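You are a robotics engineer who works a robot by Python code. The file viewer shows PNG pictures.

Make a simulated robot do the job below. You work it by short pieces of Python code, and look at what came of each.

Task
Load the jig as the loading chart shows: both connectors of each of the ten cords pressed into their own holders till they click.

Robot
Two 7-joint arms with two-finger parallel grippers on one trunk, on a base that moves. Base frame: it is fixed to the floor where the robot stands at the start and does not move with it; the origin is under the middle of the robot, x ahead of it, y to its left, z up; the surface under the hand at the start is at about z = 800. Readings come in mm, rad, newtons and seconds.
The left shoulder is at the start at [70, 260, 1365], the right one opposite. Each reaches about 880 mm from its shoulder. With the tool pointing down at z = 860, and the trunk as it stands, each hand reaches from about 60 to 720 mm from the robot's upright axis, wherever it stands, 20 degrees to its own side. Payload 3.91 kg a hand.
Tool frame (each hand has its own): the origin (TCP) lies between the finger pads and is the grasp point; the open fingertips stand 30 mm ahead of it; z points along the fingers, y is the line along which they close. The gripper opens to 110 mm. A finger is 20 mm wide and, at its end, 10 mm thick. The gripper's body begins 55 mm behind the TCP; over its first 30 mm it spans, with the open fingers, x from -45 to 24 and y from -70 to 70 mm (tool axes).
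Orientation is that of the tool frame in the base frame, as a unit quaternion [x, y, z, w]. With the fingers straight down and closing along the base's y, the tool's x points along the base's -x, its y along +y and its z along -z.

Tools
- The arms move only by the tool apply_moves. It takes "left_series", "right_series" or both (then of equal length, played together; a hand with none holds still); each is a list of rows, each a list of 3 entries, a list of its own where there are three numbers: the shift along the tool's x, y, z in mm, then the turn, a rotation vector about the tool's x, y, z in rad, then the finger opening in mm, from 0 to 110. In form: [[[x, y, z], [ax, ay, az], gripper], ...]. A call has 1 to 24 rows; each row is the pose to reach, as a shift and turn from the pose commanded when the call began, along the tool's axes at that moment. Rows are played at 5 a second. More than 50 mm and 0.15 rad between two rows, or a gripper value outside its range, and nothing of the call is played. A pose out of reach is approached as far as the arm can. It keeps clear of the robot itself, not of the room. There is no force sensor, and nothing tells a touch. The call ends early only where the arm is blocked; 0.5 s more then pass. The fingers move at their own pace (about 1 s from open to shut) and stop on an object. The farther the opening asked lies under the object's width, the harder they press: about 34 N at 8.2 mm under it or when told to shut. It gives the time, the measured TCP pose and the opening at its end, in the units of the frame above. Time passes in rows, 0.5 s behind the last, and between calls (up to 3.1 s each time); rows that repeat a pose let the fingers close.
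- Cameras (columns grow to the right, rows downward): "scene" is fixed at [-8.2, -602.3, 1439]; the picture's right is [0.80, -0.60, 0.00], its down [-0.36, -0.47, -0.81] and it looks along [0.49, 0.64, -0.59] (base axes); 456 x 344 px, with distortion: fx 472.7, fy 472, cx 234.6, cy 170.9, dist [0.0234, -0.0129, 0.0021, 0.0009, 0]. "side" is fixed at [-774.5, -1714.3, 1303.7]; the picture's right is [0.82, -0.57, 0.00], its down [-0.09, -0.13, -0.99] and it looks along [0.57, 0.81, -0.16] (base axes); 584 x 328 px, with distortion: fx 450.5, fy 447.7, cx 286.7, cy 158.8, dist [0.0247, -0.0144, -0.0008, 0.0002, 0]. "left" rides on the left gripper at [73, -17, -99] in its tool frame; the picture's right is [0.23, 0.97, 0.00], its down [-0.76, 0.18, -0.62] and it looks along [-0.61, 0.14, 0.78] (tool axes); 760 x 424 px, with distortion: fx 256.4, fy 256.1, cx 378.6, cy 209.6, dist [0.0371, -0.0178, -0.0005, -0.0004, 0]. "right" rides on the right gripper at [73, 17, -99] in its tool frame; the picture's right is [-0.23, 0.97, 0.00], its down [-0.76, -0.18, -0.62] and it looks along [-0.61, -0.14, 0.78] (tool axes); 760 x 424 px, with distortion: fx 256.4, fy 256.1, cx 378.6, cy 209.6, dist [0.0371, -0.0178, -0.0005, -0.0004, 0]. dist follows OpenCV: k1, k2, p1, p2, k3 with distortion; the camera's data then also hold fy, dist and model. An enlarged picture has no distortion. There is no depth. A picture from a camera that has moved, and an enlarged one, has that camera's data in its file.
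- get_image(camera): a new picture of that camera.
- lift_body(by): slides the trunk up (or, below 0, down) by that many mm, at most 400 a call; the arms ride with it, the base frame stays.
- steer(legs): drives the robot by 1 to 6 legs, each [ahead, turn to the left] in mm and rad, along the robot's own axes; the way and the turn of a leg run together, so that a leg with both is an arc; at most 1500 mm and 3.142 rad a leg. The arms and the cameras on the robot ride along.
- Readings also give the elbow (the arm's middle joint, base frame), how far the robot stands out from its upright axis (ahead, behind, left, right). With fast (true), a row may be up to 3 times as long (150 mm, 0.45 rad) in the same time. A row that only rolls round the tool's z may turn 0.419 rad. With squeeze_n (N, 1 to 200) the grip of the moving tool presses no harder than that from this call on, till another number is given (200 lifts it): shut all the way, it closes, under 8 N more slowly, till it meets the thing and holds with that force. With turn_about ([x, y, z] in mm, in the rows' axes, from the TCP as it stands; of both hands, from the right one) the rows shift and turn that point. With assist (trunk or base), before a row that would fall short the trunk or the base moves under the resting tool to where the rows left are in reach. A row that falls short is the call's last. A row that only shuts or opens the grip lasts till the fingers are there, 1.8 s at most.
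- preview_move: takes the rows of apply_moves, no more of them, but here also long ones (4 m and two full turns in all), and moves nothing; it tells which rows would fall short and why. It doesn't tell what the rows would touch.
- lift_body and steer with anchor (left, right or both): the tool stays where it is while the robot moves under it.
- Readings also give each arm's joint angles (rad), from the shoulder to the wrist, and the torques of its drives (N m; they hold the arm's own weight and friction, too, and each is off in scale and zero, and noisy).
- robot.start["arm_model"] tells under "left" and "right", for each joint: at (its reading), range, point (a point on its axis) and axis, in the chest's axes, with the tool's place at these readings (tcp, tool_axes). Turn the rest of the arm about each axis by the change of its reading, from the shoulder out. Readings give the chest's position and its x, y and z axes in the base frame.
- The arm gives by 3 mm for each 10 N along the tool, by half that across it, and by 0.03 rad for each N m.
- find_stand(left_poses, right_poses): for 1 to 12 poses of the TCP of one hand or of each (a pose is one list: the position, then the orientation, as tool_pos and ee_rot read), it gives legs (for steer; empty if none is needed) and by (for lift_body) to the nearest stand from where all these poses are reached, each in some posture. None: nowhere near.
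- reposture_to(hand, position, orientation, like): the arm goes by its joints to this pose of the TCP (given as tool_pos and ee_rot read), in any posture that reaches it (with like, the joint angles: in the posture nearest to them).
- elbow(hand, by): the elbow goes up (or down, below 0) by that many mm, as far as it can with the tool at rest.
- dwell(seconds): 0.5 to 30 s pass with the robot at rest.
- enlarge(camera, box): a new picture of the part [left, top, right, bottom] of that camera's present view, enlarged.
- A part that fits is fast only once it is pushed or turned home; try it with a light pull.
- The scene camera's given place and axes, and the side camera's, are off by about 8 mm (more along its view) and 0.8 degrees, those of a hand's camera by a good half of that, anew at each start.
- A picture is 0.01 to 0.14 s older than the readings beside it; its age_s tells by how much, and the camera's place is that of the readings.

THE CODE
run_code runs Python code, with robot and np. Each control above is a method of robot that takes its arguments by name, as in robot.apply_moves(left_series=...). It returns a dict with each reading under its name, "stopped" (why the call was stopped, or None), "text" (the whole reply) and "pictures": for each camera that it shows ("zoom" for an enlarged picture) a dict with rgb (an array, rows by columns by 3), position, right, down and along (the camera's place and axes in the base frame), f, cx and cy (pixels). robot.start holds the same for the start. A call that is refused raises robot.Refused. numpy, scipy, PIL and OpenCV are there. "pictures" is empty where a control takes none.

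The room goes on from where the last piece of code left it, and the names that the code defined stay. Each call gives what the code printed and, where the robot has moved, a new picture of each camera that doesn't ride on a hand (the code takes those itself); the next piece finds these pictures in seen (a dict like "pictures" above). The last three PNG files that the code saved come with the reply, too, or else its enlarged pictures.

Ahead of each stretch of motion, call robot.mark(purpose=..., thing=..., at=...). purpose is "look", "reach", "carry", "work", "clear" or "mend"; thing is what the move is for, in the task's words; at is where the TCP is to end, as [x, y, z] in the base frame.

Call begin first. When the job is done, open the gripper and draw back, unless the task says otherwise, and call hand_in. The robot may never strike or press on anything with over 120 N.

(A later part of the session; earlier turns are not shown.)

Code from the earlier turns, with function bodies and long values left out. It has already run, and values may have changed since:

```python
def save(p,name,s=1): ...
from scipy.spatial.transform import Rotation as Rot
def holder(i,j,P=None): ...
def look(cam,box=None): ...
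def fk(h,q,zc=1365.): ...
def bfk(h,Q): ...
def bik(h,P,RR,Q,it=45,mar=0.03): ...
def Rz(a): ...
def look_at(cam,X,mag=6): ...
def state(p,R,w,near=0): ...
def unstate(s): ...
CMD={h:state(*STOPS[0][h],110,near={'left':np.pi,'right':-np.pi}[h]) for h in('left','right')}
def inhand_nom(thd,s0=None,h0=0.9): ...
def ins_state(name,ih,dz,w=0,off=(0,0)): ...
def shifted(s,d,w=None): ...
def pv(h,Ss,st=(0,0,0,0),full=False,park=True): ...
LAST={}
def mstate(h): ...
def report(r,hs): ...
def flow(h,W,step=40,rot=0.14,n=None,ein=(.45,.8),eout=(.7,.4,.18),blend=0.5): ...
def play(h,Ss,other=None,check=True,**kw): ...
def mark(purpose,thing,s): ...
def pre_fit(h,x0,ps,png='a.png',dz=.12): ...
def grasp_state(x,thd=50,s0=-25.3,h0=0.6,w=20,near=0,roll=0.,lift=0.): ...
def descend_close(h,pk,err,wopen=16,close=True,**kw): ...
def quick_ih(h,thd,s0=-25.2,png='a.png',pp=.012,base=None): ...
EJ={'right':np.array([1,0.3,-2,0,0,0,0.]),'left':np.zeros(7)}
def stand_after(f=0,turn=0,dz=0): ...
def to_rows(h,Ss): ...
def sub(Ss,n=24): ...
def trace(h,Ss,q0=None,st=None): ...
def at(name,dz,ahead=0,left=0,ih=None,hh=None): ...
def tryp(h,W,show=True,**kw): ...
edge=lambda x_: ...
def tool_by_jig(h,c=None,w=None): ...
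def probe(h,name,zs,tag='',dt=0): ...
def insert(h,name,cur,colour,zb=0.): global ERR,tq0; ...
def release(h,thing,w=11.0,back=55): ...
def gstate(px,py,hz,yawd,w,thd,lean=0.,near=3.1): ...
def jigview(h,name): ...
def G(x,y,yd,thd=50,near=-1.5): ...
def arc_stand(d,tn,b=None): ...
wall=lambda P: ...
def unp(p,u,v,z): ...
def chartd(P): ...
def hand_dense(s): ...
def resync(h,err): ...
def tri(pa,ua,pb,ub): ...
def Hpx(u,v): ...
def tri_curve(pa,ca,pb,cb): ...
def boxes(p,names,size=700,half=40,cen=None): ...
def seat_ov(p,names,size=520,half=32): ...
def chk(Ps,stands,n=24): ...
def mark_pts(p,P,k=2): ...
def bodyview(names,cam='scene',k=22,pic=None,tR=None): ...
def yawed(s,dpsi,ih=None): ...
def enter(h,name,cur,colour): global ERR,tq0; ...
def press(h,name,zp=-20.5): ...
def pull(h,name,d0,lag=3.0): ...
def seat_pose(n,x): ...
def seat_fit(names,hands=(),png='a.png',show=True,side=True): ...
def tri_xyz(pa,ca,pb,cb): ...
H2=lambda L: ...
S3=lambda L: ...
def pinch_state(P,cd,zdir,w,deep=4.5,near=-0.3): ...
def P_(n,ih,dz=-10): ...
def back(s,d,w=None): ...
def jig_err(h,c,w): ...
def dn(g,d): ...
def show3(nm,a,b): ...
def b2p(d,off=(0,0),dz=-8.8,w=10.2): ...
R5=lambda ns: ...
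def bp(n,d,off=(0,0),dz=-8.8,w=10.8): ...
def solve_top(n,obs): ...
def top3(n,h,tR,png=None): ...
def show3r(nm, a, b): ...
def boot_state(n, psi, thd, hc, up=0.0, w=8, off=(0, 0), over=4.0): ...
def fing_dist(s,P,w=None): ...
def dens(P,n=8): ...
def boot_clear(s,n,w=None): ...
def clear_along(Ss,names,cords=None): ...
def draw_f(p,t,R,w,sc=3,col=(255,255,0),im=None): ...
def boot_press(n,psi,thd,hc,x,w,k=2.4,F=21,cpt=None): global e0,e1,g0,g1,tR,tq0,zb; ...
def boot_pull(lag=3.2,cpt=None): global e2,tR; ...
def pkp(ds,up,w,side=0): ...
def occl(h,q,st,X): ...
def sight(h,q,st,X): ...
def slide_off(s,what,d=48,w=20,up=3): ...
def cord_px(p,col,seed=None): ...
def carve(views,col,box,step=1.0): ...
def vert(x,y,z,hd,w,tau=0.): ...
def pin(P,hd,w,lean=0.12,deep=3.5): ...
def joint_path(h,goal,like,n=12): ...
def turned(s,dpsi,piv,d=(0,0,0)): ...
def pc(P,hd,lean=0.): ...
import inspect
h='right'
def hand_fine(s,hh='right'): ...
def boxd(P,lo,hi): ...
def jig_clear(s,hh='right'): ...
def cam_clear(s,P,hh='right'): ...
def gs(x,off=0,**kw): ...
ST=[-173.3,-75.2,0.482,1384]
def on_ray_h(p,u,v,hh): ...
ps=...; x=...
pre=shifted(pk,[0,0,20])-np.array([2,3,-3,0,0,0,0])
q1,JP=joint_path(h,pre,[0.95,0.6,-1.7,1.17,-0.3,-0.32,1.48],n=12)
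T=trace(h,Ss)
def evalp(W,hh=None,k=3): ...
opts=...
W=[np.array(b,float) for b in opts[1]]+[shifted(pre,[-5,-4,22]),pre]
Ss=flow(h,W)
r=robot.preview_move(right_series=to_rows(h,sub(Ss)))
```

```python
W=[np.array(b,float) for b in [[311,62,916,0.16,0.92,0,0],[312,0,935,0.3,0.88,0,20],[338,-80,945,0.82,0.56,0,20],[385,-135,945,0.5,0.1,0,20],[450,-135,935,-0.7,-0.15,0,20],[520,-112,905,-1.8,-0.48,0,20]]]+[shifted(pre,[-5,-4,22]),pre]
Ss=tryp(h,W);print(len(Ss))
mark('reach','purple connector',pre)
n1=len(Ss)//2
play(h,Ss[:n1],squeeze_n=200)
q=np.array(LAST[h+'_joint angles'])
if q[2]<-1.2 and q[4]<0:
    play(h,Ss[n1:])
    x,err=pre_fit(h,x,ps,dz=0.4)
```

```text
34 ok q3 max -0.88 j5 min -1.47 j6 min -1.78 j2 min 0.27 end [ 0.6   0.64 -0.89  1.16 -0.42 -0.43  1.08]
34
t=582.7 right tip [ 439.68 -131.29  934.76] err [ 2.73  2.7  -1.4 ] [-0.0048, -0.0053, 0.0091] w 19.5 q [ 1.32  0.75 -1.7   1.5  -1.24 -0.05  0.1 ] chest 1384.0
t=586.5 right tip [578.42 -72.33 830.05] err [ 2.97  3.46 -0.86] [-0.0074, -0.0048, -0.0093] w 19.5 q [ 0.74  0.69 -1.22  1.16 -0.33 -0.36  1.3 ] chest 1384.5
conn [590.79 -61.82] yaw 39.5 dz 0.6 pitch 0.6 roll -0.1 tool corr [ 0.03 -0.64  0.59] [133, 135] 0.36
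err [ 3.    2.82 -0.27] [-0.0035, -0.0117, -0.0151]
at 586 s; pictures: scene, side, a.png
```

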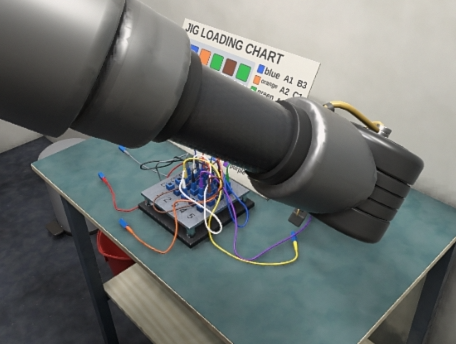

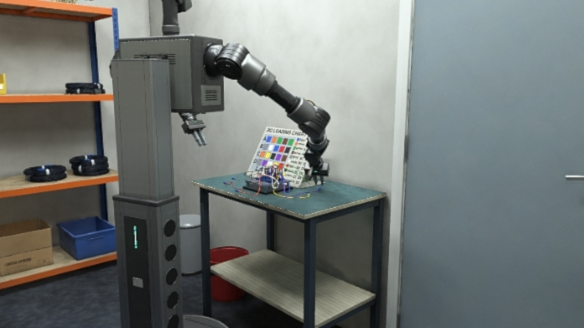

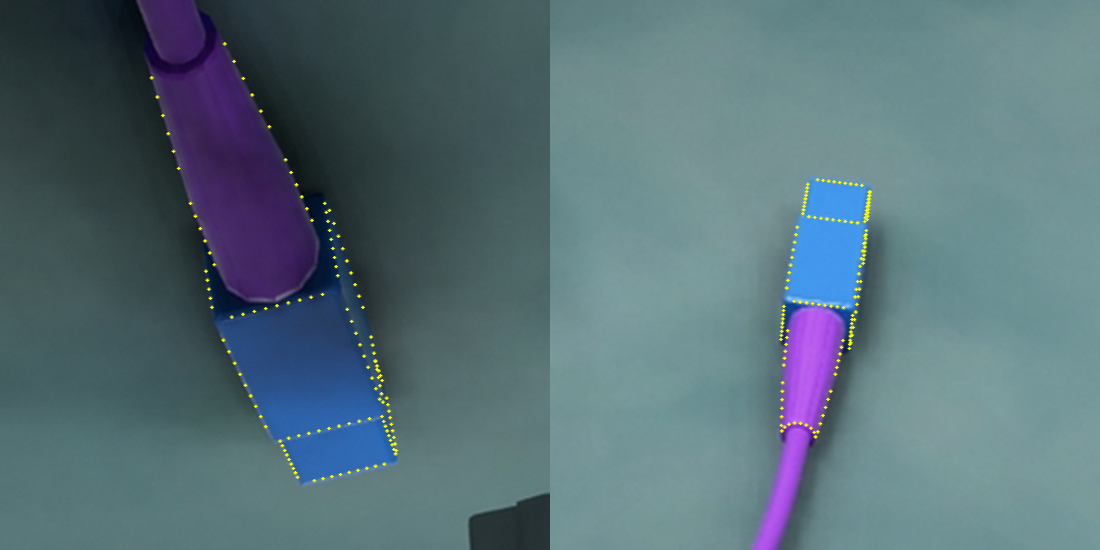

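```python
def pick(h,pk,err,what,wopen=16):
    mark('reach',what,pk)
    m0=mstate(h)-CMD[h]
    descend_close(h,pk,err,wopen=wopen,close=False,squeeze_n=200)
    d=(mstate(h)-CMD[h]-m0)[:3];print('drift',d)
    s=shifted(CMD[h],-np.clip(d,-2.5,2.5)*[1,1,1 if d[2]>0 else 0.5])
    play(h,([s] if np.linalg.norm(d)>0.5 else [])+[shifted(s,0,0)],check=False)
pk=grasp_state(x,thd=50,s0=-25.4,near=-2.4)
pick(h,pk,err,'purple connector')
IH=quick_ih(h,50,s0=-25.4,png='a.png')
```

```text
t=587.5 right tip [576.13 -71.39 808.23] err [2.01 4.5  0.18] [0.001, -0.0084, -0.0055] w 16.6 q [ 0.72  0.65 -1.23  1.08 -0.29 -0.34  1.26] chest 1384.5
drift [-0.96  1.05  1.04]
t=588.2 right tip [577.54 -71.87 804.71] err [ 2.46  5.07 -2.31] [-0.0008, -0.0087, -0.0037] w 7.6 q [ 0.72  0.65 -1.23  1.07 -0.29 -0.33  1.26] chest 1384.5
in hand [56] 0.34 slant 51.58 deg, finger corner s -26.03 h 0.72, nose y -0.17, yaw -0.44 roll -0.01
at 588 s; pictures: scene, side, a.png
```

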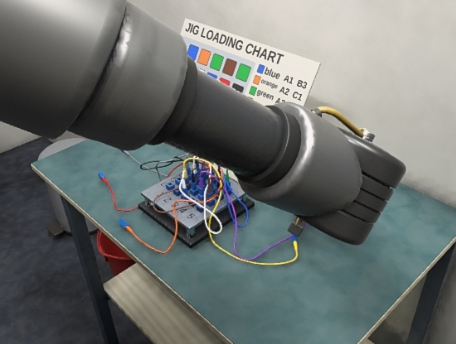

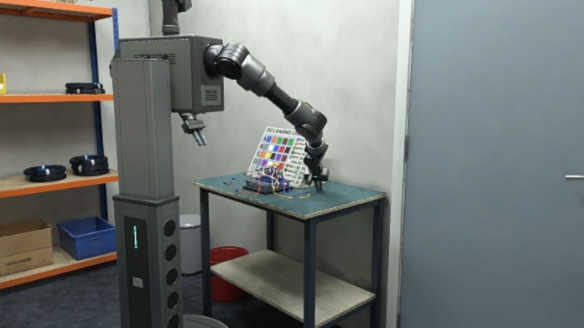

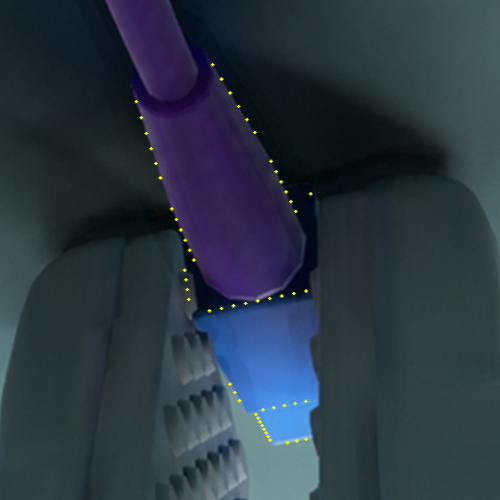

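```python
EJ['right']=np.array([3.0,3.6,1.2,0,0,0,0]);tg=at('D2',42,-4,15)
W=[shifted(CMD[h],[-4,-5,35])]+[np.r_[b,0,0.] for b in [[545,-105,915,-2.0,-0.5],[470,-130,1010,-0.9,-0.15],[385,-130,1020,0.3,0.15],[338,-75,990,0.8,0.56],[322,5,968,0.35,0.9]]]+[at('D2',68,-10,6),tg]
Ss=evalp(W)
```

```text
34 R20,21,22:j5 q3 max -1.22 j5 min -1.47 j6 min -1.22 j2 min -0.40 end [ 1.38 -0.4  -2.57  1.56 -1.46 -0.72  1.13]
[[ 0.73  0.69 -1.22  1.16 -0.34 -0.37  1.28]
 [ 0.91  0.84 -1.25  1.32 -0.72 -0.21  1.21]
 [ 1.1   0.85 -1.34  1.31 -1.02 -0.04  0.96]
 [ 1.25  0.82 -1.44  1.33 -1.23  0.03  0.7 ]
 [ 1.35  0.79 -1.52  1.44 -1.37  0.01  0.47]
 [ 1.41  0.78 -1.58  1.63 -1.44 -0.07  0.27]
 [ 1.43  0.78 -1.62  1.84 -1.46 -0.18  0.09]
 [ 1.42  0.79 -1.65  2.08 -1.44 -0.37 -0.08]
 [ 1.32  0.8  -1.68  2.27 -1.33 -0.72 -0.31]
 [ 1.54  0.01 -2.57  2.26 -1.47 -1.22  0.99]
 [ 1.5  -0.36 -2.57  1.81 -1.47 -0.76  1.23]
 [ 1.38 -0.4  -2.57  1.56 -1.46 -0.72  1.13]]
dq [0.37 0.68 0.83 0.17 0.2  0.24 1.26] chart 66 jig [[96, 100, 106], [145, 161, 89]]
at 588 s; pictures: scene, side
```

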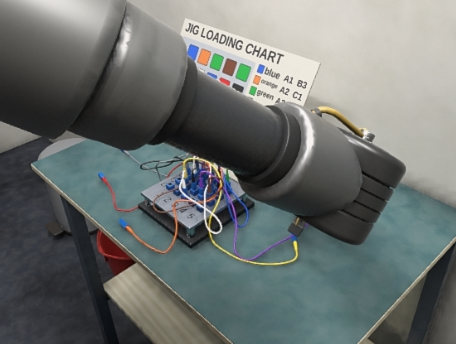

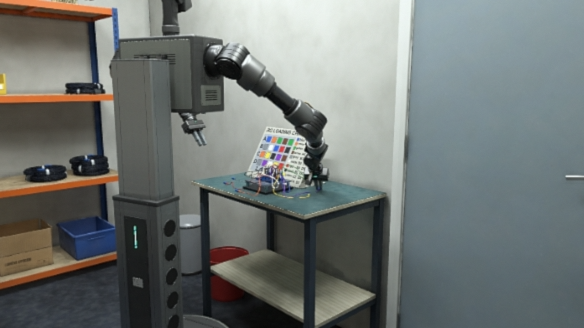

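```python
def route(u,zz=0):
    a=np.array([[338,-75,985,0.8,0.56],[322,5,965,0.35,0.9]]);b=np.array([[350,-130,985,0.5,0.8],[335,-40,975,0.35,0.95]]);c=a+(b-a)*u
    return [np.r_[v,0,0.] for v in c]
W0=[shifted(CMD[h],[-4,-5,35])]+[np.r_[b,0,0.] for b in [[545,-105,915,-2.0,-0.5],[470,-135,1010,-0.9,-0.15],[395,-150,1015,0.15,0.25]]]
for u in(0,.2,.4,.6,.8,1,1.2):
    W=W0+route(u)+[at('D2',68,-10,6),tg];Ss=flow(h,W);T=trace(h,Ss);print(u,pv(h,sub(Ss),park=False),np.round(T[-1,:7],2))
```

```text
0 R21,22:j3, 5 [ 1.38 -0.4  -2.57  1.56 -1.46 -0.72  1.13]
0.2 R20,21,22,23:j5 [ 0.65  0.15 -1.23  1.62 -1.19 -1.83 -0.47]
0.4 R20,21,22,23,24:the arm ca [ 0.72  0.21 -1.4   1.67 -0.8  -1.78 -0.7 ]
0.6 R20:the arm ca [ 0.79  0.24 -1.56  1.7  -0.44 -1.76 -0.91]
0.8 ok [ 0.8   0.25 -1.6   1.71 -0.34 -1.76 -0.97]
1 ok [ 0.88  0.24 -1.79  1.72  0.09 -1.75 -1.22]
1.2 R19,20,21,22,23,24:j5 [ 0.9   0.23 -1.87  1.71  0.25 -1.75 -1.32]
at 588 s; pictures: scene, side
```

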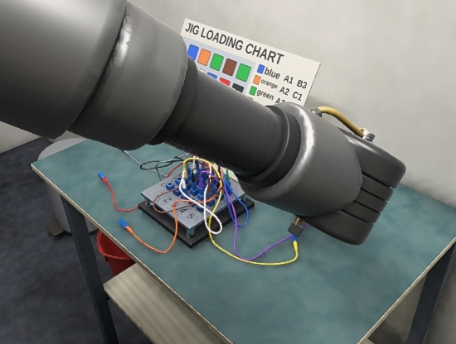

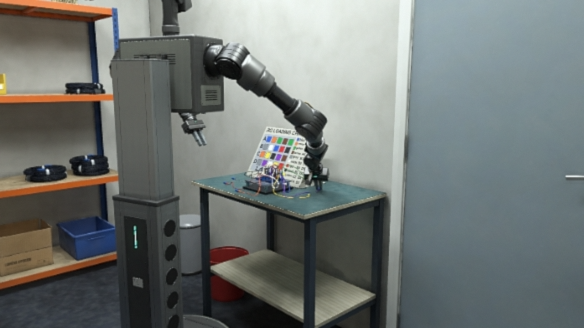

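```python
def front_in(Wend,lo=0.3,hi=1.3):
    good=[]
    for u in np.arange(lo,hi+.01,.1):
        Ss=flow(h,route(u)+Wend,ein=(.9,))
        if pv(h,sub(Ss),park=False)=='ok': good.append(u)
    print('ok for',np.round(good,1));return flow(h,route(np.median(good))+Wend,ein=(.9,)) if good else None
mark('carry','purple connector to D2',tg)
play(h,flow(h,W0,eout=(.9,)))
Ss=front_in([at('D2',68,-10,6),tg])
if Ss is not None:
    play(h,Ss)
    e,tR=jig_err(h,holder(2.5,2),8.8);EJ[h]=e
    pH=look('right');pS=look('scene')
    save(pS,'a.png',3);save(look_at('right',holder(3,1)+[0,0,20],2.5),'b.png',2);save(look_at('scene',holder(3,1.5)+[0,0,20],5),'c.png',2.5)
```

```text
t=593.0 right tip [ 396.99 -146.23 1015.05] err [1.99 3.77 0.05] [-0.001, 0.0024, 0.0051] w 7.6 q [ 1.61  0.82 -1.97  2.13 -1.24 -0.42  0.04] chest 1386.0
ok for []
at 593 s; pictures: scene, side
```

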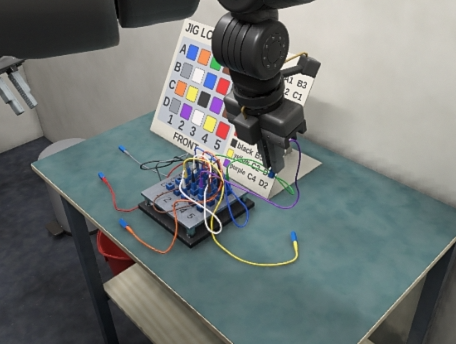

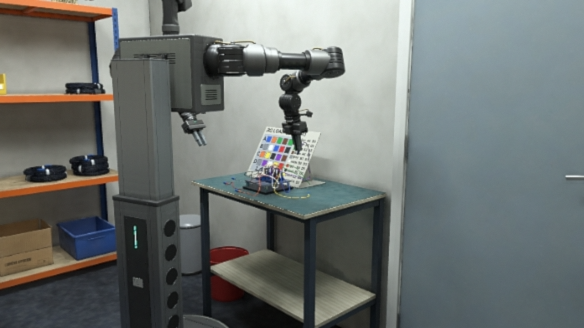

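```python
for u in np.arange(0.2,1.9,.15):
    W=route(u)+[at('D2',68,-10,6),tg];Ss=flow(h,W);T=trace(h,Ss);print(round(u,2),len(Ss),repr(pv(h,sub(Ss),park=False)),np.round(T[-1,:7],2))
```

```text
0.2 13 'R7,8,9,10,11:the arm ca' [ 1.38 -0.4  -2.57  1.56 -1.45 -0.73  1.12]
0.35 13 'R7,8,9,10,11,12:the arm ca' [ 1.38 -0.4  -2.57  1.56 -1.45 -0.73  1.12]
0.5 13 'R6,7,8,9,10,11,12,13:the arm ca' [ 0.81  0.24 -1.63  1.71 -0.28 -1.75 -1.  ]
0.65 13 'R6,7,8,9,10,11,12,13:the arm ca' [ 0.83  0.25 -1.66  1.71 -0.21 -1.75 -1.04]
0.8 13 'ok' [ 0.83  0.25 -1.68  1.71 -0.18 -1.75 -1.06]
0.95 13 'ok' [ 0.84  0.25 -1.7   1.71 -0.13 -1.75 -1.09]
1.1 13 'R5,6,7,8,9,10,11,12,13:j3, 5' [ 0.89  0.24 -1.83  1.71  0.16 -1.75 -1.26]
1.25 14 'R5,6,7,8,9,10,11,12,13,14:j3, 5' [ 0.83  0.25 -1.68  1.71 -0.18 -1.75 -1.06]
1.4 14 'R5,6,7,8,9,10,11,12,13,14:j3, 5' [ 0.89  0.23 -1.84  1.71  0.19 -1.75 -1.28]
1.55 14 'R5,6,7,8,9,10,11,12,13,14:j3, 5' [ 0.89  0.23 -1.84  1.71  0.2  -1.75 -1.28]
1.7 14 'R5,6,7,8,9,10,11,12,13,14:j3, 5' [ 0.86  0.24 -1.76  1.71  0.   -1.75 -1.17]
1.85 15 'R5,6,7,8,9,10,11,12,13,14,15:j3, 5' [ 0.82  0.25 -1.66  1.71 -0.22 -1.75 -1.03]
at 593 s; pictures: scene, side
```

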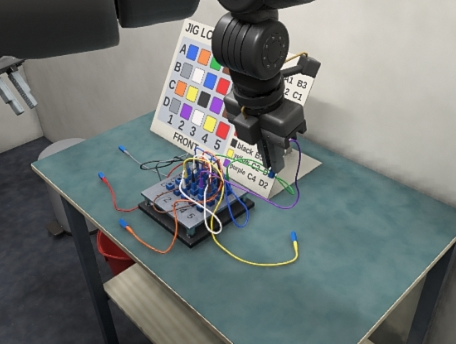

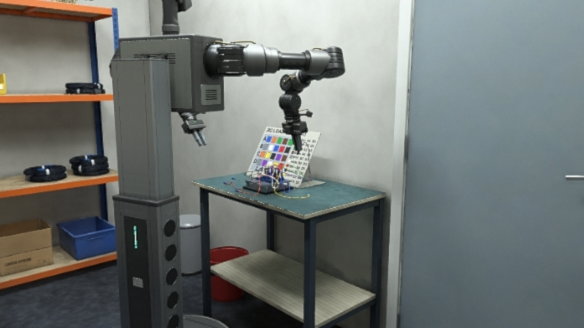

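```python
def front_in(Wend,lo=0.5,hi=1.2,pre=[],**kw):
    good=[]
    for u in np.arange(lo,hi+.01,.05):
        Ss=flow(h,pre+route(u)+Wend,**kw)
        if pv(h,sub(Ss),park=False)=='ok': good.append((u,Ss))
    print('ok for',np.round([g[0] for g in good],2));return good[len(good)//2][1] if good else None
Ss=front_in([at('D2',68,-10,6),tg],step=30,rot=0.11)
if Ss is not None:
    play(h,Ss)
    e,tR=jig_err(h,holder(2.5,2),8.8);EJ[h]=e
    pH=look('right');pS=look('scene')
    save(pS,'a.png',3);save(look_at('right',holder(3,1)+[0,0,20],2.5),'b.png',2);save(look_at('scene',holder(3,1.5)+[0,0,20],5),'c.png',2.5)
```

```text
ok for [0.6  0.65]
t=595.2 right tip [349.37 -88.1  982.35] err [  20.02 -179.7    64.75] [0.3693, -0.1593, 0.0191] w 7.6 q [ 1.45  0.51 -2.27  2.34 -1.33 -1.31  0.38] chest 1382.5
jig fit [53] 0.27 err [  19.12 -180.95   64.55] [0.3694, -0.1585, 0.0221]
at 596 s; pictures: scene, side, a.png, b.png, c.png
```

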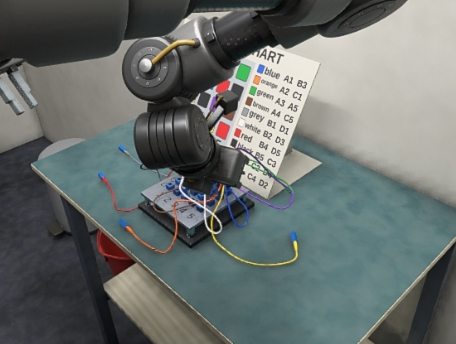

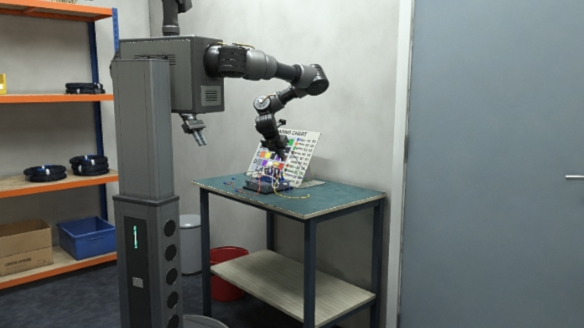

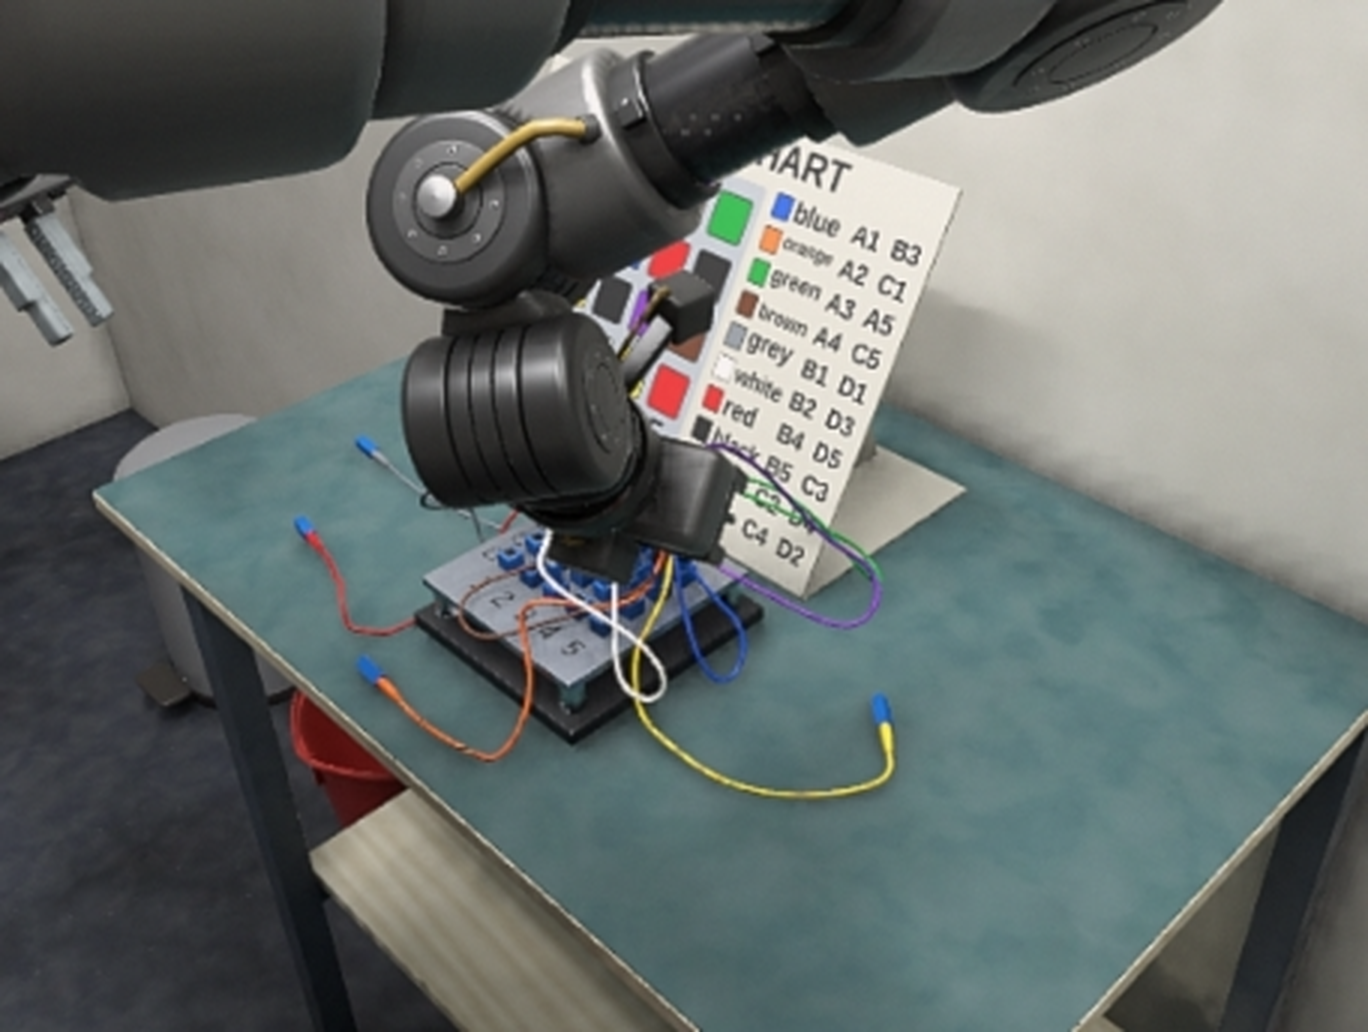

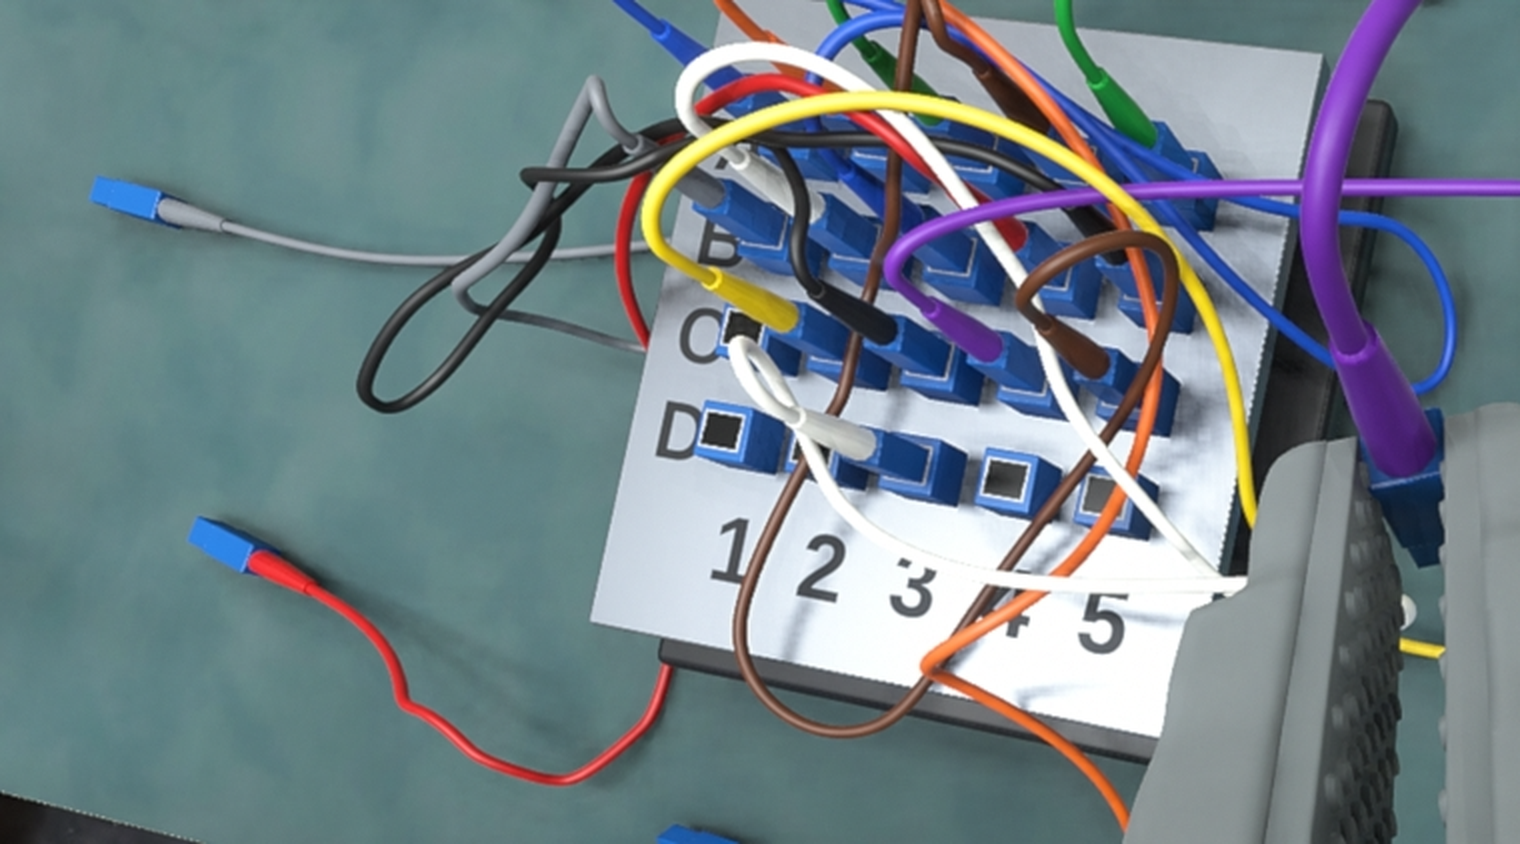

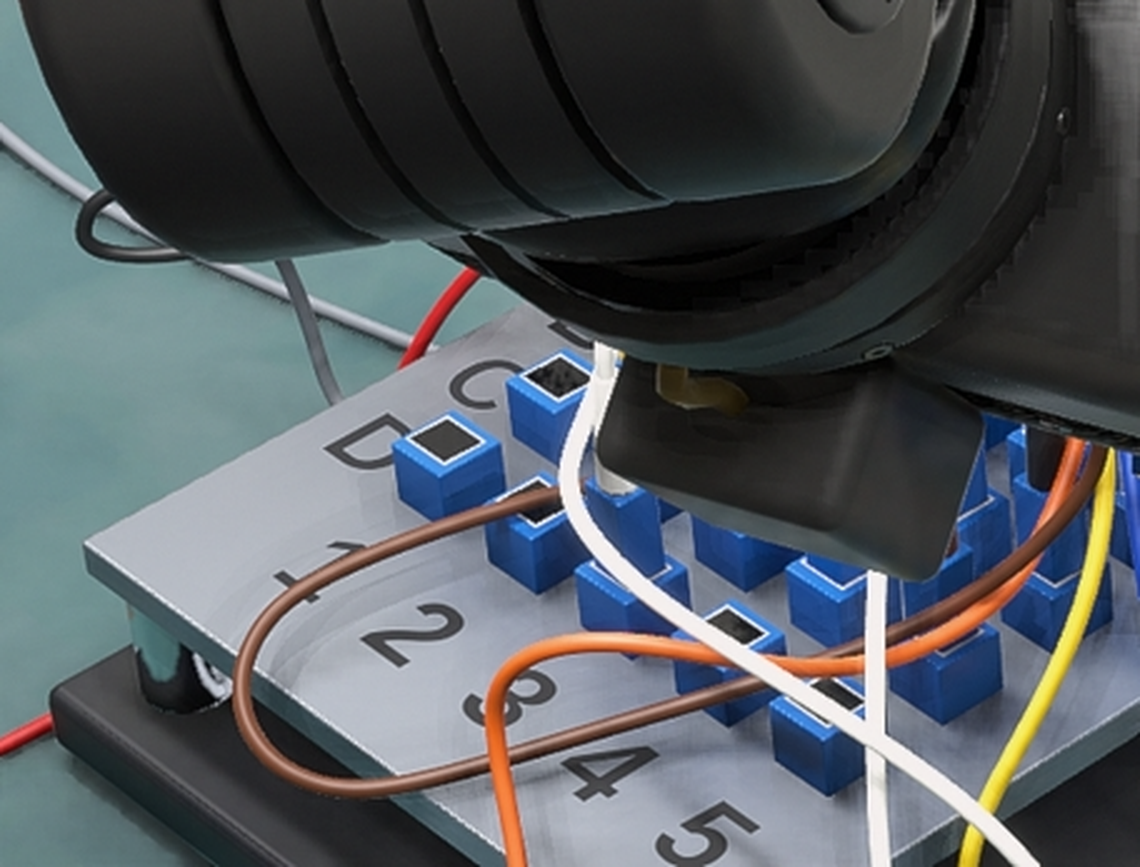

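```python
EJ['right']=np.array([3.0,3.6,1.2,0,0,0,0])
print(LAST['text'][:900]); print(np.round(mstate(h),3)); print(np.round(Ss[:8],2))
```

```text
time_s: 595.2
left_tool_pos: [149.5, 326.4, 1032.0]
left_ee_rot: [0.79, -0.539, 0.244, 0.164]
left_gripper_width: 20.3
left_joint angles: [1.023, 0.824, -1.159, 1.808, -1.225, 0.075, -2.389]
left_joint torques: [23.28, 4.95, 8.48, 4.71, 1.13, 0.09, -0.09]
left_elbow: [-136.3, 527.2, 1249.5]
right_tool_pos: [329.3, -99.2, 1005.0]
right_ee_rot: [0.904, 0.228, 0.348, -0.096]
right_gripper_width: 7.6
right_joint angles: [1.452, 0.508, -2.267, 2.339, -1.333, -1.307, 0.379]
right_joint torques: [18.18, 1.89, 5.91, 3.77, -0.28, -0.58, 0.0]
right_elbow: [386.0, -260.6, 1320.7]
right hand out of reach, approached as far as the arm can: row 7 (row 7: the arm can't take that pose from this posture; short by 9.0 mm and 0.035 rad)
right joints allow a turn about the tool's z of: [3.316, -3.491]
trunk travel left (down, up): [-894.0, 46.0]
robot x, y, heading: [-173.3, -75.2, 0.482]
stands out: [538.0
[348.83 -87.6  981.99   0.5    0.74   0.01   7.6 ]
[[ 391.49 -147.2  1012.86    0.18    0.28    0.      0.  ]
 [ 385.25 -142.22 1009.05    0.24    0.34    0.      0.  ]
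 [ 377.35 -135.52 1004.22    0.31    0.42    0.      0.  ]
 [ 369.23 -127.61  999.19    0.38    0.5     0.      0.  ]
 [ 360.8  -117.84  993.88    0.44    0.58    0.      0.  ]
 [ 351.91 -104.81  988.12    0.49    0.67    0.      0.  ]
 [ 342.6   -84.72  981.74    0.51    0.77    0.      0.  ]
 [ 336.66  -58.91  976.85    0.45    0.84   -0.      0.  ]]
at 596 s; pictures: none, as the robot has not moved
```

```python
s=mstate(h);CMD[h]=np.r_[s[:3]-[2,3.7,0],s[3:6],0];CMD[h][5]=0.0
goal=at('D2',85,-15,0)
for like in([0.87,0.26,-1.73,1.75,0.0,-1.75,-1.2],[0.8,0.26,-1.55,1.75,-0.5,-1.75,-0.9],[0.7,0.2,-1.35,1.7,-0.9,-1.8,-0.6]):
    q1,JP=joint_path(h,goal,like,n=9);print(np.round(q1,2));print(np.round(JP[:,:6],2))
```

```text
[ 0.87  0.29 -1.69  1.89  0.   -1.87 -1.23]
[[347.97 -90.71 983.74   0.5    0.74   0.02]
 [332.26 -44.58 975.42   0.54   0.79   0.07]
 [320.98  -3.33 973.01   0.55   0.86   0.11]
 [314.55  31.18 974.37   0.54   0.92   0.13]
 [312.68  57.59 977.11   0.5    0.97   0.14]
 [314.29  75.06 978.83   0.43   0.99   0.13]
 [317.64  83.41 977.48   0.34   0.99   0.1 ]
 [320.49  83.12 971.63   0.24   0.96   0.05]
 [320.38  75.3  960.6    0.13   0.9   -0.01]]
[ 0.71  0.28 -1.4   1.88 -0.49 -1.89 -1.02]
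[[347.97 -90.71 983.74   0.5    0.74   0.02]
 [331.64 -40.32 977.04   0.55   0.8    0.07]
 [318.71   3.79 975.93   0.57   0.86   0.11]
 [310.39  40.08 978.31   0.56   0.92   0.14]
 [307.09  67.3  981.69   0.52   0.97   0.15]
 [308.27  84.6  983.51   0.45   1.     0.14]
 [312.47  91.55 981.53   0.36   0.99   0.11]
 [317.43  88.25 974.14   0.25   0.96   0.07]
 [320.38  75.3  960.6    0.13   0.9   -0.01]]
[ 0.58  0.21 -1.14  1.85 -0.92 -1.93 -0.84]
[[347.97 -90.71 983.74   0.5    0.74   0.02]
 [330.89 -33.66 979.3    0.56   0.81   0.07]
 [316.25  15.35 980.68   0.59   0.88   0.12]
 [306.29  54.7  985.48   0.59   0.95   0.15]
 [302.15  83.1  990.7    0.55   0.99   0.16]
 [303.64  99.65 993.16   0.47   1.02   0.16]
 [309.17 103.82 990.07   0.37   1.01   0.13]
 [315.96  95.56 979.45   0.25   0.97   0.08]
 [320.38  75.3  960.6    0.13   0.9   -0.01]]
at 596 s; pictures: none, as the robot has not moved
```

```python
goal=at('D2',70,-10,6)
def repo(h,goal,like):
    p,R=unstate(goal);r=robot.reposture_to(hand=h,position=[float(v) for v in p],orientation=[float(v) for v in Rot.from_matrix(R).as_quat()],like=[float(v) for v in like]);CMD[h]=np.r_[goal[:6],CMD[h][6]];report(r,[h]);return r
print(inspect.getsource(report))
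mark('carry','purple connector to D2',tg)
r=repo(h,goal,[0.82,0.28,-1.62,1.82,-0.2,-1.8,-1.1])
print(r['stopped'])
```

```text
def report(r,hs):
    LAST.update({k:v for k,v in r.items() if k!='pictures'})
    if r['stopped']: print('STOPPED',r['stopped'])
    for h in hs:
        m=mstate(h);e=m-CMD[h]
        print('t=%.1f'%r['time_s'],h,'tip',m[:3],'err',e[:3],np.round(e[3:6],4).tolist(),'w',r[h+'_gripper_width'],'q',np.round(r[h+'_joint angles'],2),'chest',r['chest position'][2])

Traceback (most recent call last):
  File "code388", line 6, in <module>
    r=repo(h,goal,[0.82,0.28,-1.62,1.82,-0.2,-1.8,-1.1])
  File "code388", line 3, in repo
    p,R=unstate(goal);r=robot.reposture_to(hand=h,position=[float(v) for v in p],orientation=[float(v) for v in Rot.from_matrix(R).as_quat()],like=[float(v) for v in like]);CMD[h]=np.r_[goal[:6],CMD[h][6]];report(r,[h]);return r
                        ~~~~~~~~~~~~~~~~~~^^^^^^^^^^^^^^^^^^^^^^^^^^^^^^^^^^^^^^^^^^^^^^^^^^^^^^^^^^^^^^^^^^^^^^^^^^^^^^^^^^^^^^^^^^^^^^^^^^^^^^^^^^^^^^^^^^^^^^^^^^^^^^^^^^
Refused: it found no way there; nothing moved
at 596 s; pictures: scene, side
```

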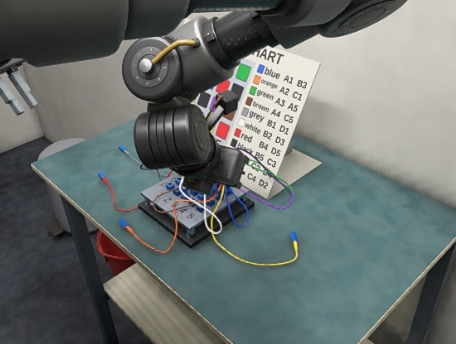

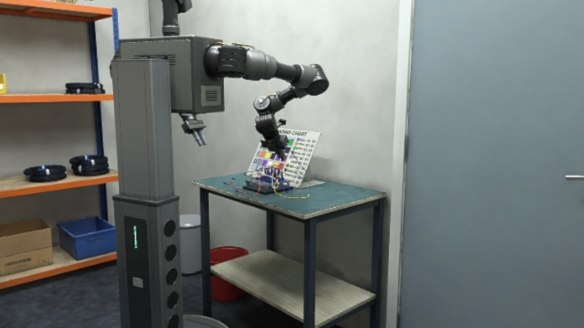

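```python
def selfm(h,s,q0,dirn=1,n=14,step=0.12):
    st=stand_after();B=Rz(st[2]);p_,R_=unstate(s);P=(B.T@(p_-[st[0],st[1],st[3]]))[None];RR=(B.T@R_)[None];q=np.array(q0,float)[None];prev=None;o=[]
    for i in range(n):
        q,ee,pts=bik(h,P,RR,q,it=20,mar=0.0);t,Rt,pts,axs=bfk(h,q);o.append(np.r_[q[0],pts[0,3,2]+st[3],ee[0]])
        J=np.concatenate([np.cross(axs,t[:,None]-pts)/300,axs],2)[0].T;v=np.linalg.svd(J)[2][-1]
        v=v*np.sign(v@prev) if prev is not None else v*np.sign(v[2])*dirn;prev=v;q=q+step*v
    return np.array(o)
print(np.round(selfm(h,CMD[h],LAST[h+'_joint angles'],n=16,step=0.15),2))
print(np.round(selfm(h,at('D2',40),[0.87,0.26,-1.73,1.69,0.16,-1.69,-1.33],n=10,step=0.2),2))
print(np.round(selfm(h,at('D2',40),[0.87,0.26,-1.73,1.69,0.16,-1.69,-1.33],dirn=-1,n=8,step=0.2),2))
```

```text
[[   1.53    0.29   -2.5     2.34   -1.44   -1.31    0.78 1341.55    0.  ]
 [   1.53    0.25   -2.53    2.34   -1.47   -1.31    0.85 1342.82    0.  ]
 [   1.53    0.24   -2.54    2.34   -1.47   -1.31    0.86 1343.65    0.  ]
 [   1.54    0.24   -2.55    2.34   -1.47   -1.31    0.87 1343.88    0.  ]
 [   1.54    0.24   -2.55    2.34   -1.47   -1.31    0.87 1343.94    0.  ]
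 [   1.54    0.24   -2.55    2.34   -1.47   -1.31    0.87 1343.96    0.  ]
 [   1.54    0.24   -2.55    2.34   -1.47   -1.31    0.87 1343.97    0.  ]
 [   1.54    0.24   -2.55    2.34   -1.47   -1.31    0.87 1343.97    0.  ]
 [   1.54    0.24   -2.55    2.34   -1.47   -1.31    0.87 1343.97    0.  ]
 [   1.54    0.24   -2.55    2.34   -1.47   -1.31    0.87 1343.97    0.  ]
 [   1.54    0.24   -2.55    2.34   -1.47   -1.31    0.87 1343.97    0.  ]
 [   1.54    0.24   -2.55    2.34   -1.47   -1.31    0.87 1343.97    0.  ]
 [   1.54    0.24   -2.55    2.34   -1.47   -1.31    0.87 1343.97    0.  ]
 [   1.54    0.24   -2.55    2.34   -1.47   -1.31    0.87 1343.97    0.  ]
 [   1.54    0.24   -2.55    2.34   -1.47   -1.31    0.87 1343.97    0.  ]
 [   1.54    0.24   -2.55    2.34   -1.47   -1.31    0.87 1343.97    0.  ]]
[[   0.9     0.27   -1.84    1.75    0.16   -1.75   -1.25 1143.93    0.  ]
 [   0.87    0.28   -1.77    1.75    0.01   -1.74   -1.16 1138.06    0.  ]
 [   0.84    0.28   -1.69    1.75   -0.15   -1.75   -1.07 1131.86    0.  ]
 [   0.81    0.28   -1.62    1.74   -0.31   -1.75   -0.98 1125.39    0.  ]
 [   0.78    0.28   -1.55    1.73   -0.47   -1.75   -0.89 1118.71    0.  ]
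 [   0.75    0.26   -1.48    1.72   -0.63   -1.76   -0.79 1111.9     0.  ]
 [   0.72    0.25   -1.4     1.71   -0.79   -1.77   -0.7  1104.99    0.  ]
 [   0.69    0.23   -1.33    1.69   -0.94   -1.79   -0.61 1098.02    0.  ]
 [   0.66    0.2    -1.26    1.67   -1.1    -1.81   -0.52 1090.97    0.  ]
 [   0.63    0.17   -1.19    1.64   -1.25   -1.84   -0.44 1083.77    0.  ]]
[[   0.9     0.27   -1.84    1.75    0.16   -1.75   -1.25 1143.93    0.  ]
 [   0.92    0.26   -1.91    1.74    0.32   -1.75   -1.35 1149.41    0.  ]
 [   0.95    0.24   -1.98    1.73    0.48   -1.75   -1.44 1154.49    0.  ]
 [   0.97    0.22   -2.05    1.72    0.64   -1.76   -1.53 1159.17    0.  ]
 [   0.99    0.2    -2.12    1.71    0.8    -1.78   -1.62 1163.53    0.  ]
 [   1.01    0.16   -2.19    1.69    0.96   -1.79   -1.71 1167.7     0.  ]
 [   1.03    0.13   -2.26    1.66    1.12   -1.81   -1.8  1171.89    0.  ]
 [   1.05    0.09   -2.33    1.64    1.27   -1.84   -1.89 1176.4     0.  ]]
at 596 s; pictures: none, as the robot has not moved
```

```python
for goal in(np.array([300,70,960,0.2,0.88,0,0.]),np.array([300,45,980,0.35,0.85,0,0.]),np.array([305,0,985,0.5,0.85,0.05,0.])):
    q1,JP=joint_path(h,goal,[0.85,0.4,-1.65,1.95,-0.2,-1.8,-1.1],n=7);print(np.round(q1,2));print(np.round(JP[:,:6],2))
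    try: r=repo(h,goal,q1);break
    except robot.Refused as ex: print('refused',ex)
```

```text
[ 0.81  0.32 -1.62  1.96 -0.19 -1.87 -1.15]
[[347.97 -90.71 983.74   0.5    0.74   0.02]
 [323.64 -32.41 973.63   0.56   0.81   0.09]
 [306.89  16.22 972.44   0.57   0.88   0.13]
 [298.59  51.99 975.18   0.53   0.94   0.14]
 [297.31  72.95 976.62   0.45   0.97   0.12]
 [299.48  78.59 972.39   0.33   0.95   0.08]
 [300.    70.   960.     0.2    0.88   0.  ]]
refused it found no way there; nothing moved
[ 0.81  0.45 -1.58  2.13 -0.2  -1.78 -1.27]
[[347.97 -90.71 983.74   0.5    0.74   0.02]
 [318.02 -40.35 974.42   0.57   0.78   0.08]
 [297.61   1.65 974.84   0.6    0.84   0.12]
 [287.71  32.49 980.12   0.58   0.89   0.13]
 [287.11  50.27 985.27   0.53   0.92   0.11]
 [292.68  54.26 986.11   0.45   0.91   0.07]
 [300.    45.   980.     0.35   0.85   0.  ]]
refused it found no way there; nothing moved
[ 0.96  0.64 -1.76  2.28 -0.37 -1.59 -1.02]
[[347.97 -90.71 983.74   0.5    0.74   0.02]
 [322.78 -62.64 973.97   0.54   0.75   0.06]
 [304.89 -37.9  971.12   0.57   0.77   0.1 ]
 [294.84 -18.1  972.94   0.58   0.8    0.11]
 [292.31  -4.61 977.15   0.57   0.83   0.11]
 [296.25   1.6  981.71   0.54   0.85   0.09]
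 [305.     0.   985.     0.5    0.85   0.05]]
refused it found no way there; nothing moved
at 596 s; pictures: scene, side
```

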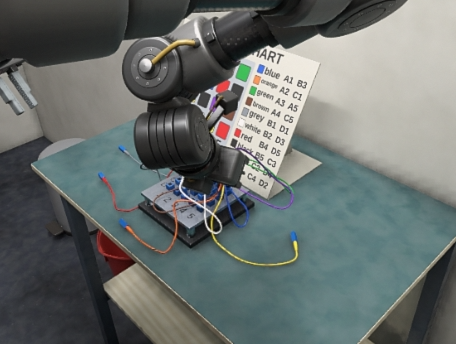

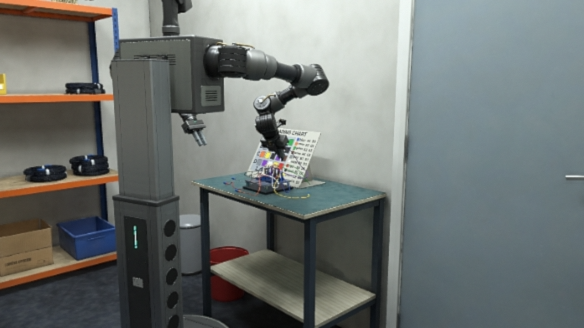

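```python
def fk_state(h,q):
    st=stand_after();B=Rz(st[2]);t,R,_,_=fk(h,np.array(q),st[3]);return state(B@t+[st[0],st[1],0],B@R,0,CMD[h][3])
q0=LAST[h+'_joint angles'];sf=fk_state(h,q0)
print(np.round(selfm(h,sf,q0,n=20,step=0.15),2))
```

```text
[[   1.45    0.51   -2.27    2.34   -1.33   -1.31    0.38 1322.41    0.  ]
 [   1.4     0.53   -2.19    2.34   -1.44   -1.31    0.42 1308.17    0.  ]
 [   1.39    0.54   -2.17    2.34   -1.47   -1.3     0.42 1304.3     0.  ]
 [   1.39    0.54   -2.16    2.34   -1.47   -1.3     0.42 1304.07    0.  ]
 [   1.39    0.54   -2.16    2.34   -1.47   -1.3     0.42 1304.04    0.  ]
 [   1.39    0.54   -2.16    2.34   -1.47   -1.3     0.42 1304.03    0.  ]
 [   1.39    0.54   -2.16    2.34   -1.47   -1.3     0.42 1304.03    0.  ]
 [   1.39    0.54   -2.16    2.34   -1.47   -1.3     0.42 1304.03    0.  ]
 [   1.39    0.54   -2.16    2.34   -1.47   -1.3     0.42 1304.03    0.  ]
 [   1.39    0.54   -2.16    2.34   -1.47   -1.3     0.42 1304.03    0.  ]
 [   1.39    0.54   -2.16    2.34   -1.47   -1.3     0.42 1304.03    0.  ]
 [   1.39    0.54   -2.16    2.34   -1.47   -1.3     0.42 1304.03    0.  ]
 [   1.39    0.54   -2.16    2.34   -1.47   -1.3     0.42 1304.03    0.  ]
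 [   1.39    0.54   -2.16    2.34   -1.47   -1.3     0.42 1304.03    0.  ]
 [   1.39    0.54   -2.16    2.34   -1.47   -1.3     0.42 1304.03    0.  ]
 [   1.39    0.54   -2.16    2.34   -1.47   -1.3     0.42 1304.03    0.  ]
 [   1.39    0.54   -2.16    2.34   -1.47   -1.3     0.42 1304.03    0.  ]
 [   1.39    0.54   -2.16    2.34   -1.47   -1.3     0.42 1304.03    0.  ]
 [   1.39    0.54   -2.16    2.34   -1.47   -1.3     0.42 1304.03    0.  ]
 [   1.39    0.54   -2.16    2.34   -1.47   -1.3     0.42 1304.03    0.  ]]
at 596 s; pictures: none, as the robot has not moved
```

```python
pS=look('scene')
ihn=inhand_nom(50,-25.4,0.6)
PR={'D2':ins_state('D2',ihn,0),'D2hi':ins_state('D2',ihn,70),'D4':ins_state('D4',ihn,0),'D4hi':ins_state('D4',ihn,70),'y2':G(478,-116,54),'or':G(231,127,100)}
def ahead(d,z=1384,dh=0): return [ST[0]+d*np.cos(ST[2]),ST[1]+d*np.sin(ST[2]),ST[2]+dh,z]
h='right'
chk(PR,[ahead(0),ahead(0,1300),ahead(-80),ahead(-80,1320),ahead(-150,1330),ahead(0,1384,-0.3)],n=24)
```

```text
[-173.3   -75.2     0.48 1384.  ] D2  0.38 D2hi  0.20 D4  0.37 D4hi  0.23 y2  1.05 or  0.77
[[ 0.82  0.26 -1.71  1.62 -0.27 -1.63 -0.93]
 [ 1.    0.25 -2.    1.79  0.71 -1.8  -1.64]
 [ 0.91  0.35 -2.    1.73  0.36 -1.64 -1.29]
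 [ 0.82  0.43 -1.62  1.94 -0.13 -1.77 -1.16]
 [ 0.55  0.9  -1.25  1.46 -0.25 -0.28  1.13]
 [ 0.72  0.47 -1.5   1.53 -0.48 -0.35  0.83]]
[-173.3   -75.2     0.48 1300.  ] D2  0.20 D2hi  0.05 D4  0.20 D4hi  0.05 y2  0.80 or  0.73
[[ 0.78  0.31 -1.49  1.85 -0.21 -1.81 -1.2 ]
 [ 0.95  0.32 -1.63  2.    0.26 -1.96 -1.55]
 [ 0.9   0.43 -1.74  1.97  0.11 -1.8  -1.3 ]
 [ 1.07  0.42 -1.85  2.12  0.46 -1.96 -1.55]
 [ 0.67  1.04 -1.26  1.72 -0.38 -0.39  1.29]
 [ 0.77  0.53 -1.35  1.78 -0.72 -0.47  1.01]]
[-244.19 -112.28    0.48 1384.  ] D2  0.51 D2hi  0.42 D4  0.59 D4hi  0.42 y2  1.06 or  0.67
[[ 0.88  0.21 -1.63  1.38 -0.29 -1.43 -1.  ]
 [ 0.84  0.22 -1.3   1.54 -0.79 -1.59 -0.82]
 [ 0.7   0.29 -1.62  1.45  0.84 -1.38 -2.08]
 [ 0.83  0.4  -1.5   1.72  0.   -1.59 -1.41]
 [ 0.79  0.76 -1.44  1.16 -0.28 -0.13  1.21]
 [ 0.86  0.37 -1.56  1.25 -0.51 -0.13  0.85]]
[-244.19 -112.28    0.48 1320.  ] D2  0.44 D2hi  0.11 D4  0.43 D4hi  0.12 y2  1.09 or  0.74
[[ 0.85  0.22 -1.34  1.52 -0.77 -1.57 -0.8 ]
 [ 1.63 -0.19 -2.35  1.61 -1.34 -0.68  0.77]
 [ 0.83  0.39 -1.48  1.7  -0.14 -1.58 -1.29]
 [ 1.67 -0.15 -2.45  1.77 -1.31 -0.72  0.89]
 [ 0.89  0.87 -1.46  1.38 -0.38 -0.22  1.31]
 [ 0.98  0.44 -1.61  1.47 -0.56 -0.2   1.03]]
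[-306.21 -144.73    0.48 1330.  ] D2  0.48 D2hi  0.48 D4  0.61 D4hi  0.28 y2  0.97 or  0.61
[[ 0.84  0.18 -1.38  1.29  0.08 -1.38 -1.61]
 [ 0.85  0.2  -1.29  1.46  0.31 -1.53 -1.93]
 [ 0.83  0.31 -1.39  1.44  0.02 -1.39 -1.53]
 [ 1.57  0.   -2.26  1.48 -1.18 -0.78  0.4 ]
 [ 0.98  0.68 -1.49  1.01 -0.41 -0.04  1.27]
 [ 1.09  0.31 -1.74  1.14 -0.5   0.05  1.03]]
[-173.3   -75.2     0.18 1384.  ] D2  0.28 D2hi  0.28 D4  0.38 D4hi  0.41 y2  0.82 or  0.42
[[ 0.83 -0.02 -1.84  1.37  0.16 -1.44 -1.43]
 [ 0.87 -0.02 -1.85  1.52  0.77 -1.59 -2.02]
 [ 0.79  0.08 -1.89  1.47  0.64 -1.42 -1.84]
 [ 0.86  0.14 -1.6   1.7  -0.34 -1.6  -1.16]
 [ 0.88  0.52 -1.55  1.17 -0.34 -0.17  1.14]
 [ 0.82  0.12 -1.58  1.22 -0.61 -0.2   0.73]]
at 596 s; pictures: none, as the robot has not moved
```

```python
res=[]
for d in ([0,-10,0,0,0,0],[0,-20,0,0,0,0],[0,-35,0,0,0,0],[0,0,-20,0,0,0],[0,0,0,.1,0,0],[0,0,0,-.1,0,0],[0,0,0,.2,0,0],[0,0,0,0,-.1,0],[0,0,0,0,0,.08],[0,0,0,0,0,-.08],[0,0,0,0,0,.16],[20,0,0,0,0,0],[-20,0,0,0,0,0],[0,0,-20,.15,0,0]):
    s=sf+np.r_[d,0];T=trace(h,[sf+np.r_[d,0]*u for u in np.linspace(0.1,1,10)]);M=selfm(h,s,T[-1,:7],n=16,step=0.15)
    print(d,np.round(T[-1],2),'->',np.round(M[-1],2),'j5min %.2f'%M[:,4].min())
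```

```text
[0, -10, 0, 0, 0, 0] [ 1.25  0.73 -1.94  2.35 -1.28 -1.31 -0.02  0.  ] -> [   1.14    0.74   -1.77    2.35   -1.47   -1.31    0.05 1252.83    0.  ] j5min -1.47
[0, -20, 0, 0, 0, 0] [ 0.83  0.9  -1.36  2.36 -1.18 -1.3  -0.54  0.  ] -> [   0.68    0.84   -1.11    2.37   -1.47   -1.29   -0.41 1177.61    0.  ] j5min -1.47
[0, -35, 0, 0, 0, 0] [ 0.36  0.92 -0.8   2.38 -1.02 -1.27 -1.02  0.  ] -> [   0.24    0.75   -0.49    2.38   -1.47   -1.25   -0.85 1110.27    0.  ] j5min -1.47
[0, 0, -20, 0, 0, 0] [ 1.06  0.91 -1.96  2.28  0.02 -1.31 -1.35  0.  ] -> [  -0.08    0.54   -0.37    2.28   -0.33   -1.32   -2.18 1050.78    0.  ] j5min -0.33
[0, 0, 0, 0.1, 0, 0] [ 0.81  0.98 -1.46  2.33 -0.52 -1.22 -1.19  0.  ] -> [   0.2     0.61   -0.36    2.34   -1.47   -1.21   -1.09 1079.34    0.  ] j5min -1.47
[0, 0, 0, -0.1, 0, 0] [ 1.56  0.18 -2.57  2.32 -1.47 -1.23  1.    0.02] -> [   1.56    0.18   -2.57    2.32   -1.47   -1.23    1.   1352.98    0.02] j5min -1.47
[0, 0, 0, 0.2, 0, 0] [ 0.72  1.03 -1.38  2.32 -0.39 -1.11 -1.44  0.  ] -> [   0.09    0.51   -0.11    2.32   -1.47   -1.1    -1.4  1054.19    0.  ] j5min -1.47
[0, 0, 0, 0, -0.1, 0] [ 1.42  0.66 -2.09  2.33 -1.18 -1.14  0.02  0.  ] -> [   1.19    0.72   -1.74    2.33   -1.47   -1.13    0.03 1264.95    0.  ] j5min -1.47
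[0, 0, 0, 0, 0, 0.08] [ 0.8   0.98 -1.46  2.33 -0.5  -1.24 -1.09  0.  ] -> [   0.2     0.61   -0.36    2.34   -1.47   -1.23   -0.96 1078.58    0.  ] j5min -1.47
[0, 0, 0, 0, 0, -0.08] [ 1.56  0.19 -2.57  2.32 -1.47 -1.24  0.87  0.02] -> [   1.56    0.19   -2.57    2.32   -1.47   -1.24    0.87 1351.91    0.02] j5min -1.47
[0, 0, 0, 0, 0, 0.16] [ 0.66  1.03 -1.35  2.32 -0.29 -1.14 -1.29  0.  ] -> [   0.05    0.44   -0.04    2.33   -1.47   -1.13   -1.23 1041.8     0.  ] j5min -1.47
[20, 0, 0, 0, 0, 0] [ 1.21  0.86 -1.88  2.29 -0.79 -1.25 -0.6   0.  ] -> [   0.48    0.74   -0.76    2.29   -1.47   -1.26   -0.7  1132.52    0.  ] j5min -1.47
[-20, 0, 0, 0, 0, 0] [ 1.54  0.21 -2.57  2.37 -1.47 -1.32  0.92  0.04] -> [   0.34    0.89   -1.08    2.37   -0.04   -1.41   -1.84 1142.68    0.  ] j5min -1.46
[0, 0, -20, 0.15, 0, 0] [ 0.67  1.01 -1.44  2.28 -0.14 -1.14 -1.62  0.  ] -> [  -0.04    0.31    0.07    2.27   -1.31   -1.17   -1.79 1021.65    0.  ] j5min -1.31
at 596 s; pictures: none, as the robot has not moved
```

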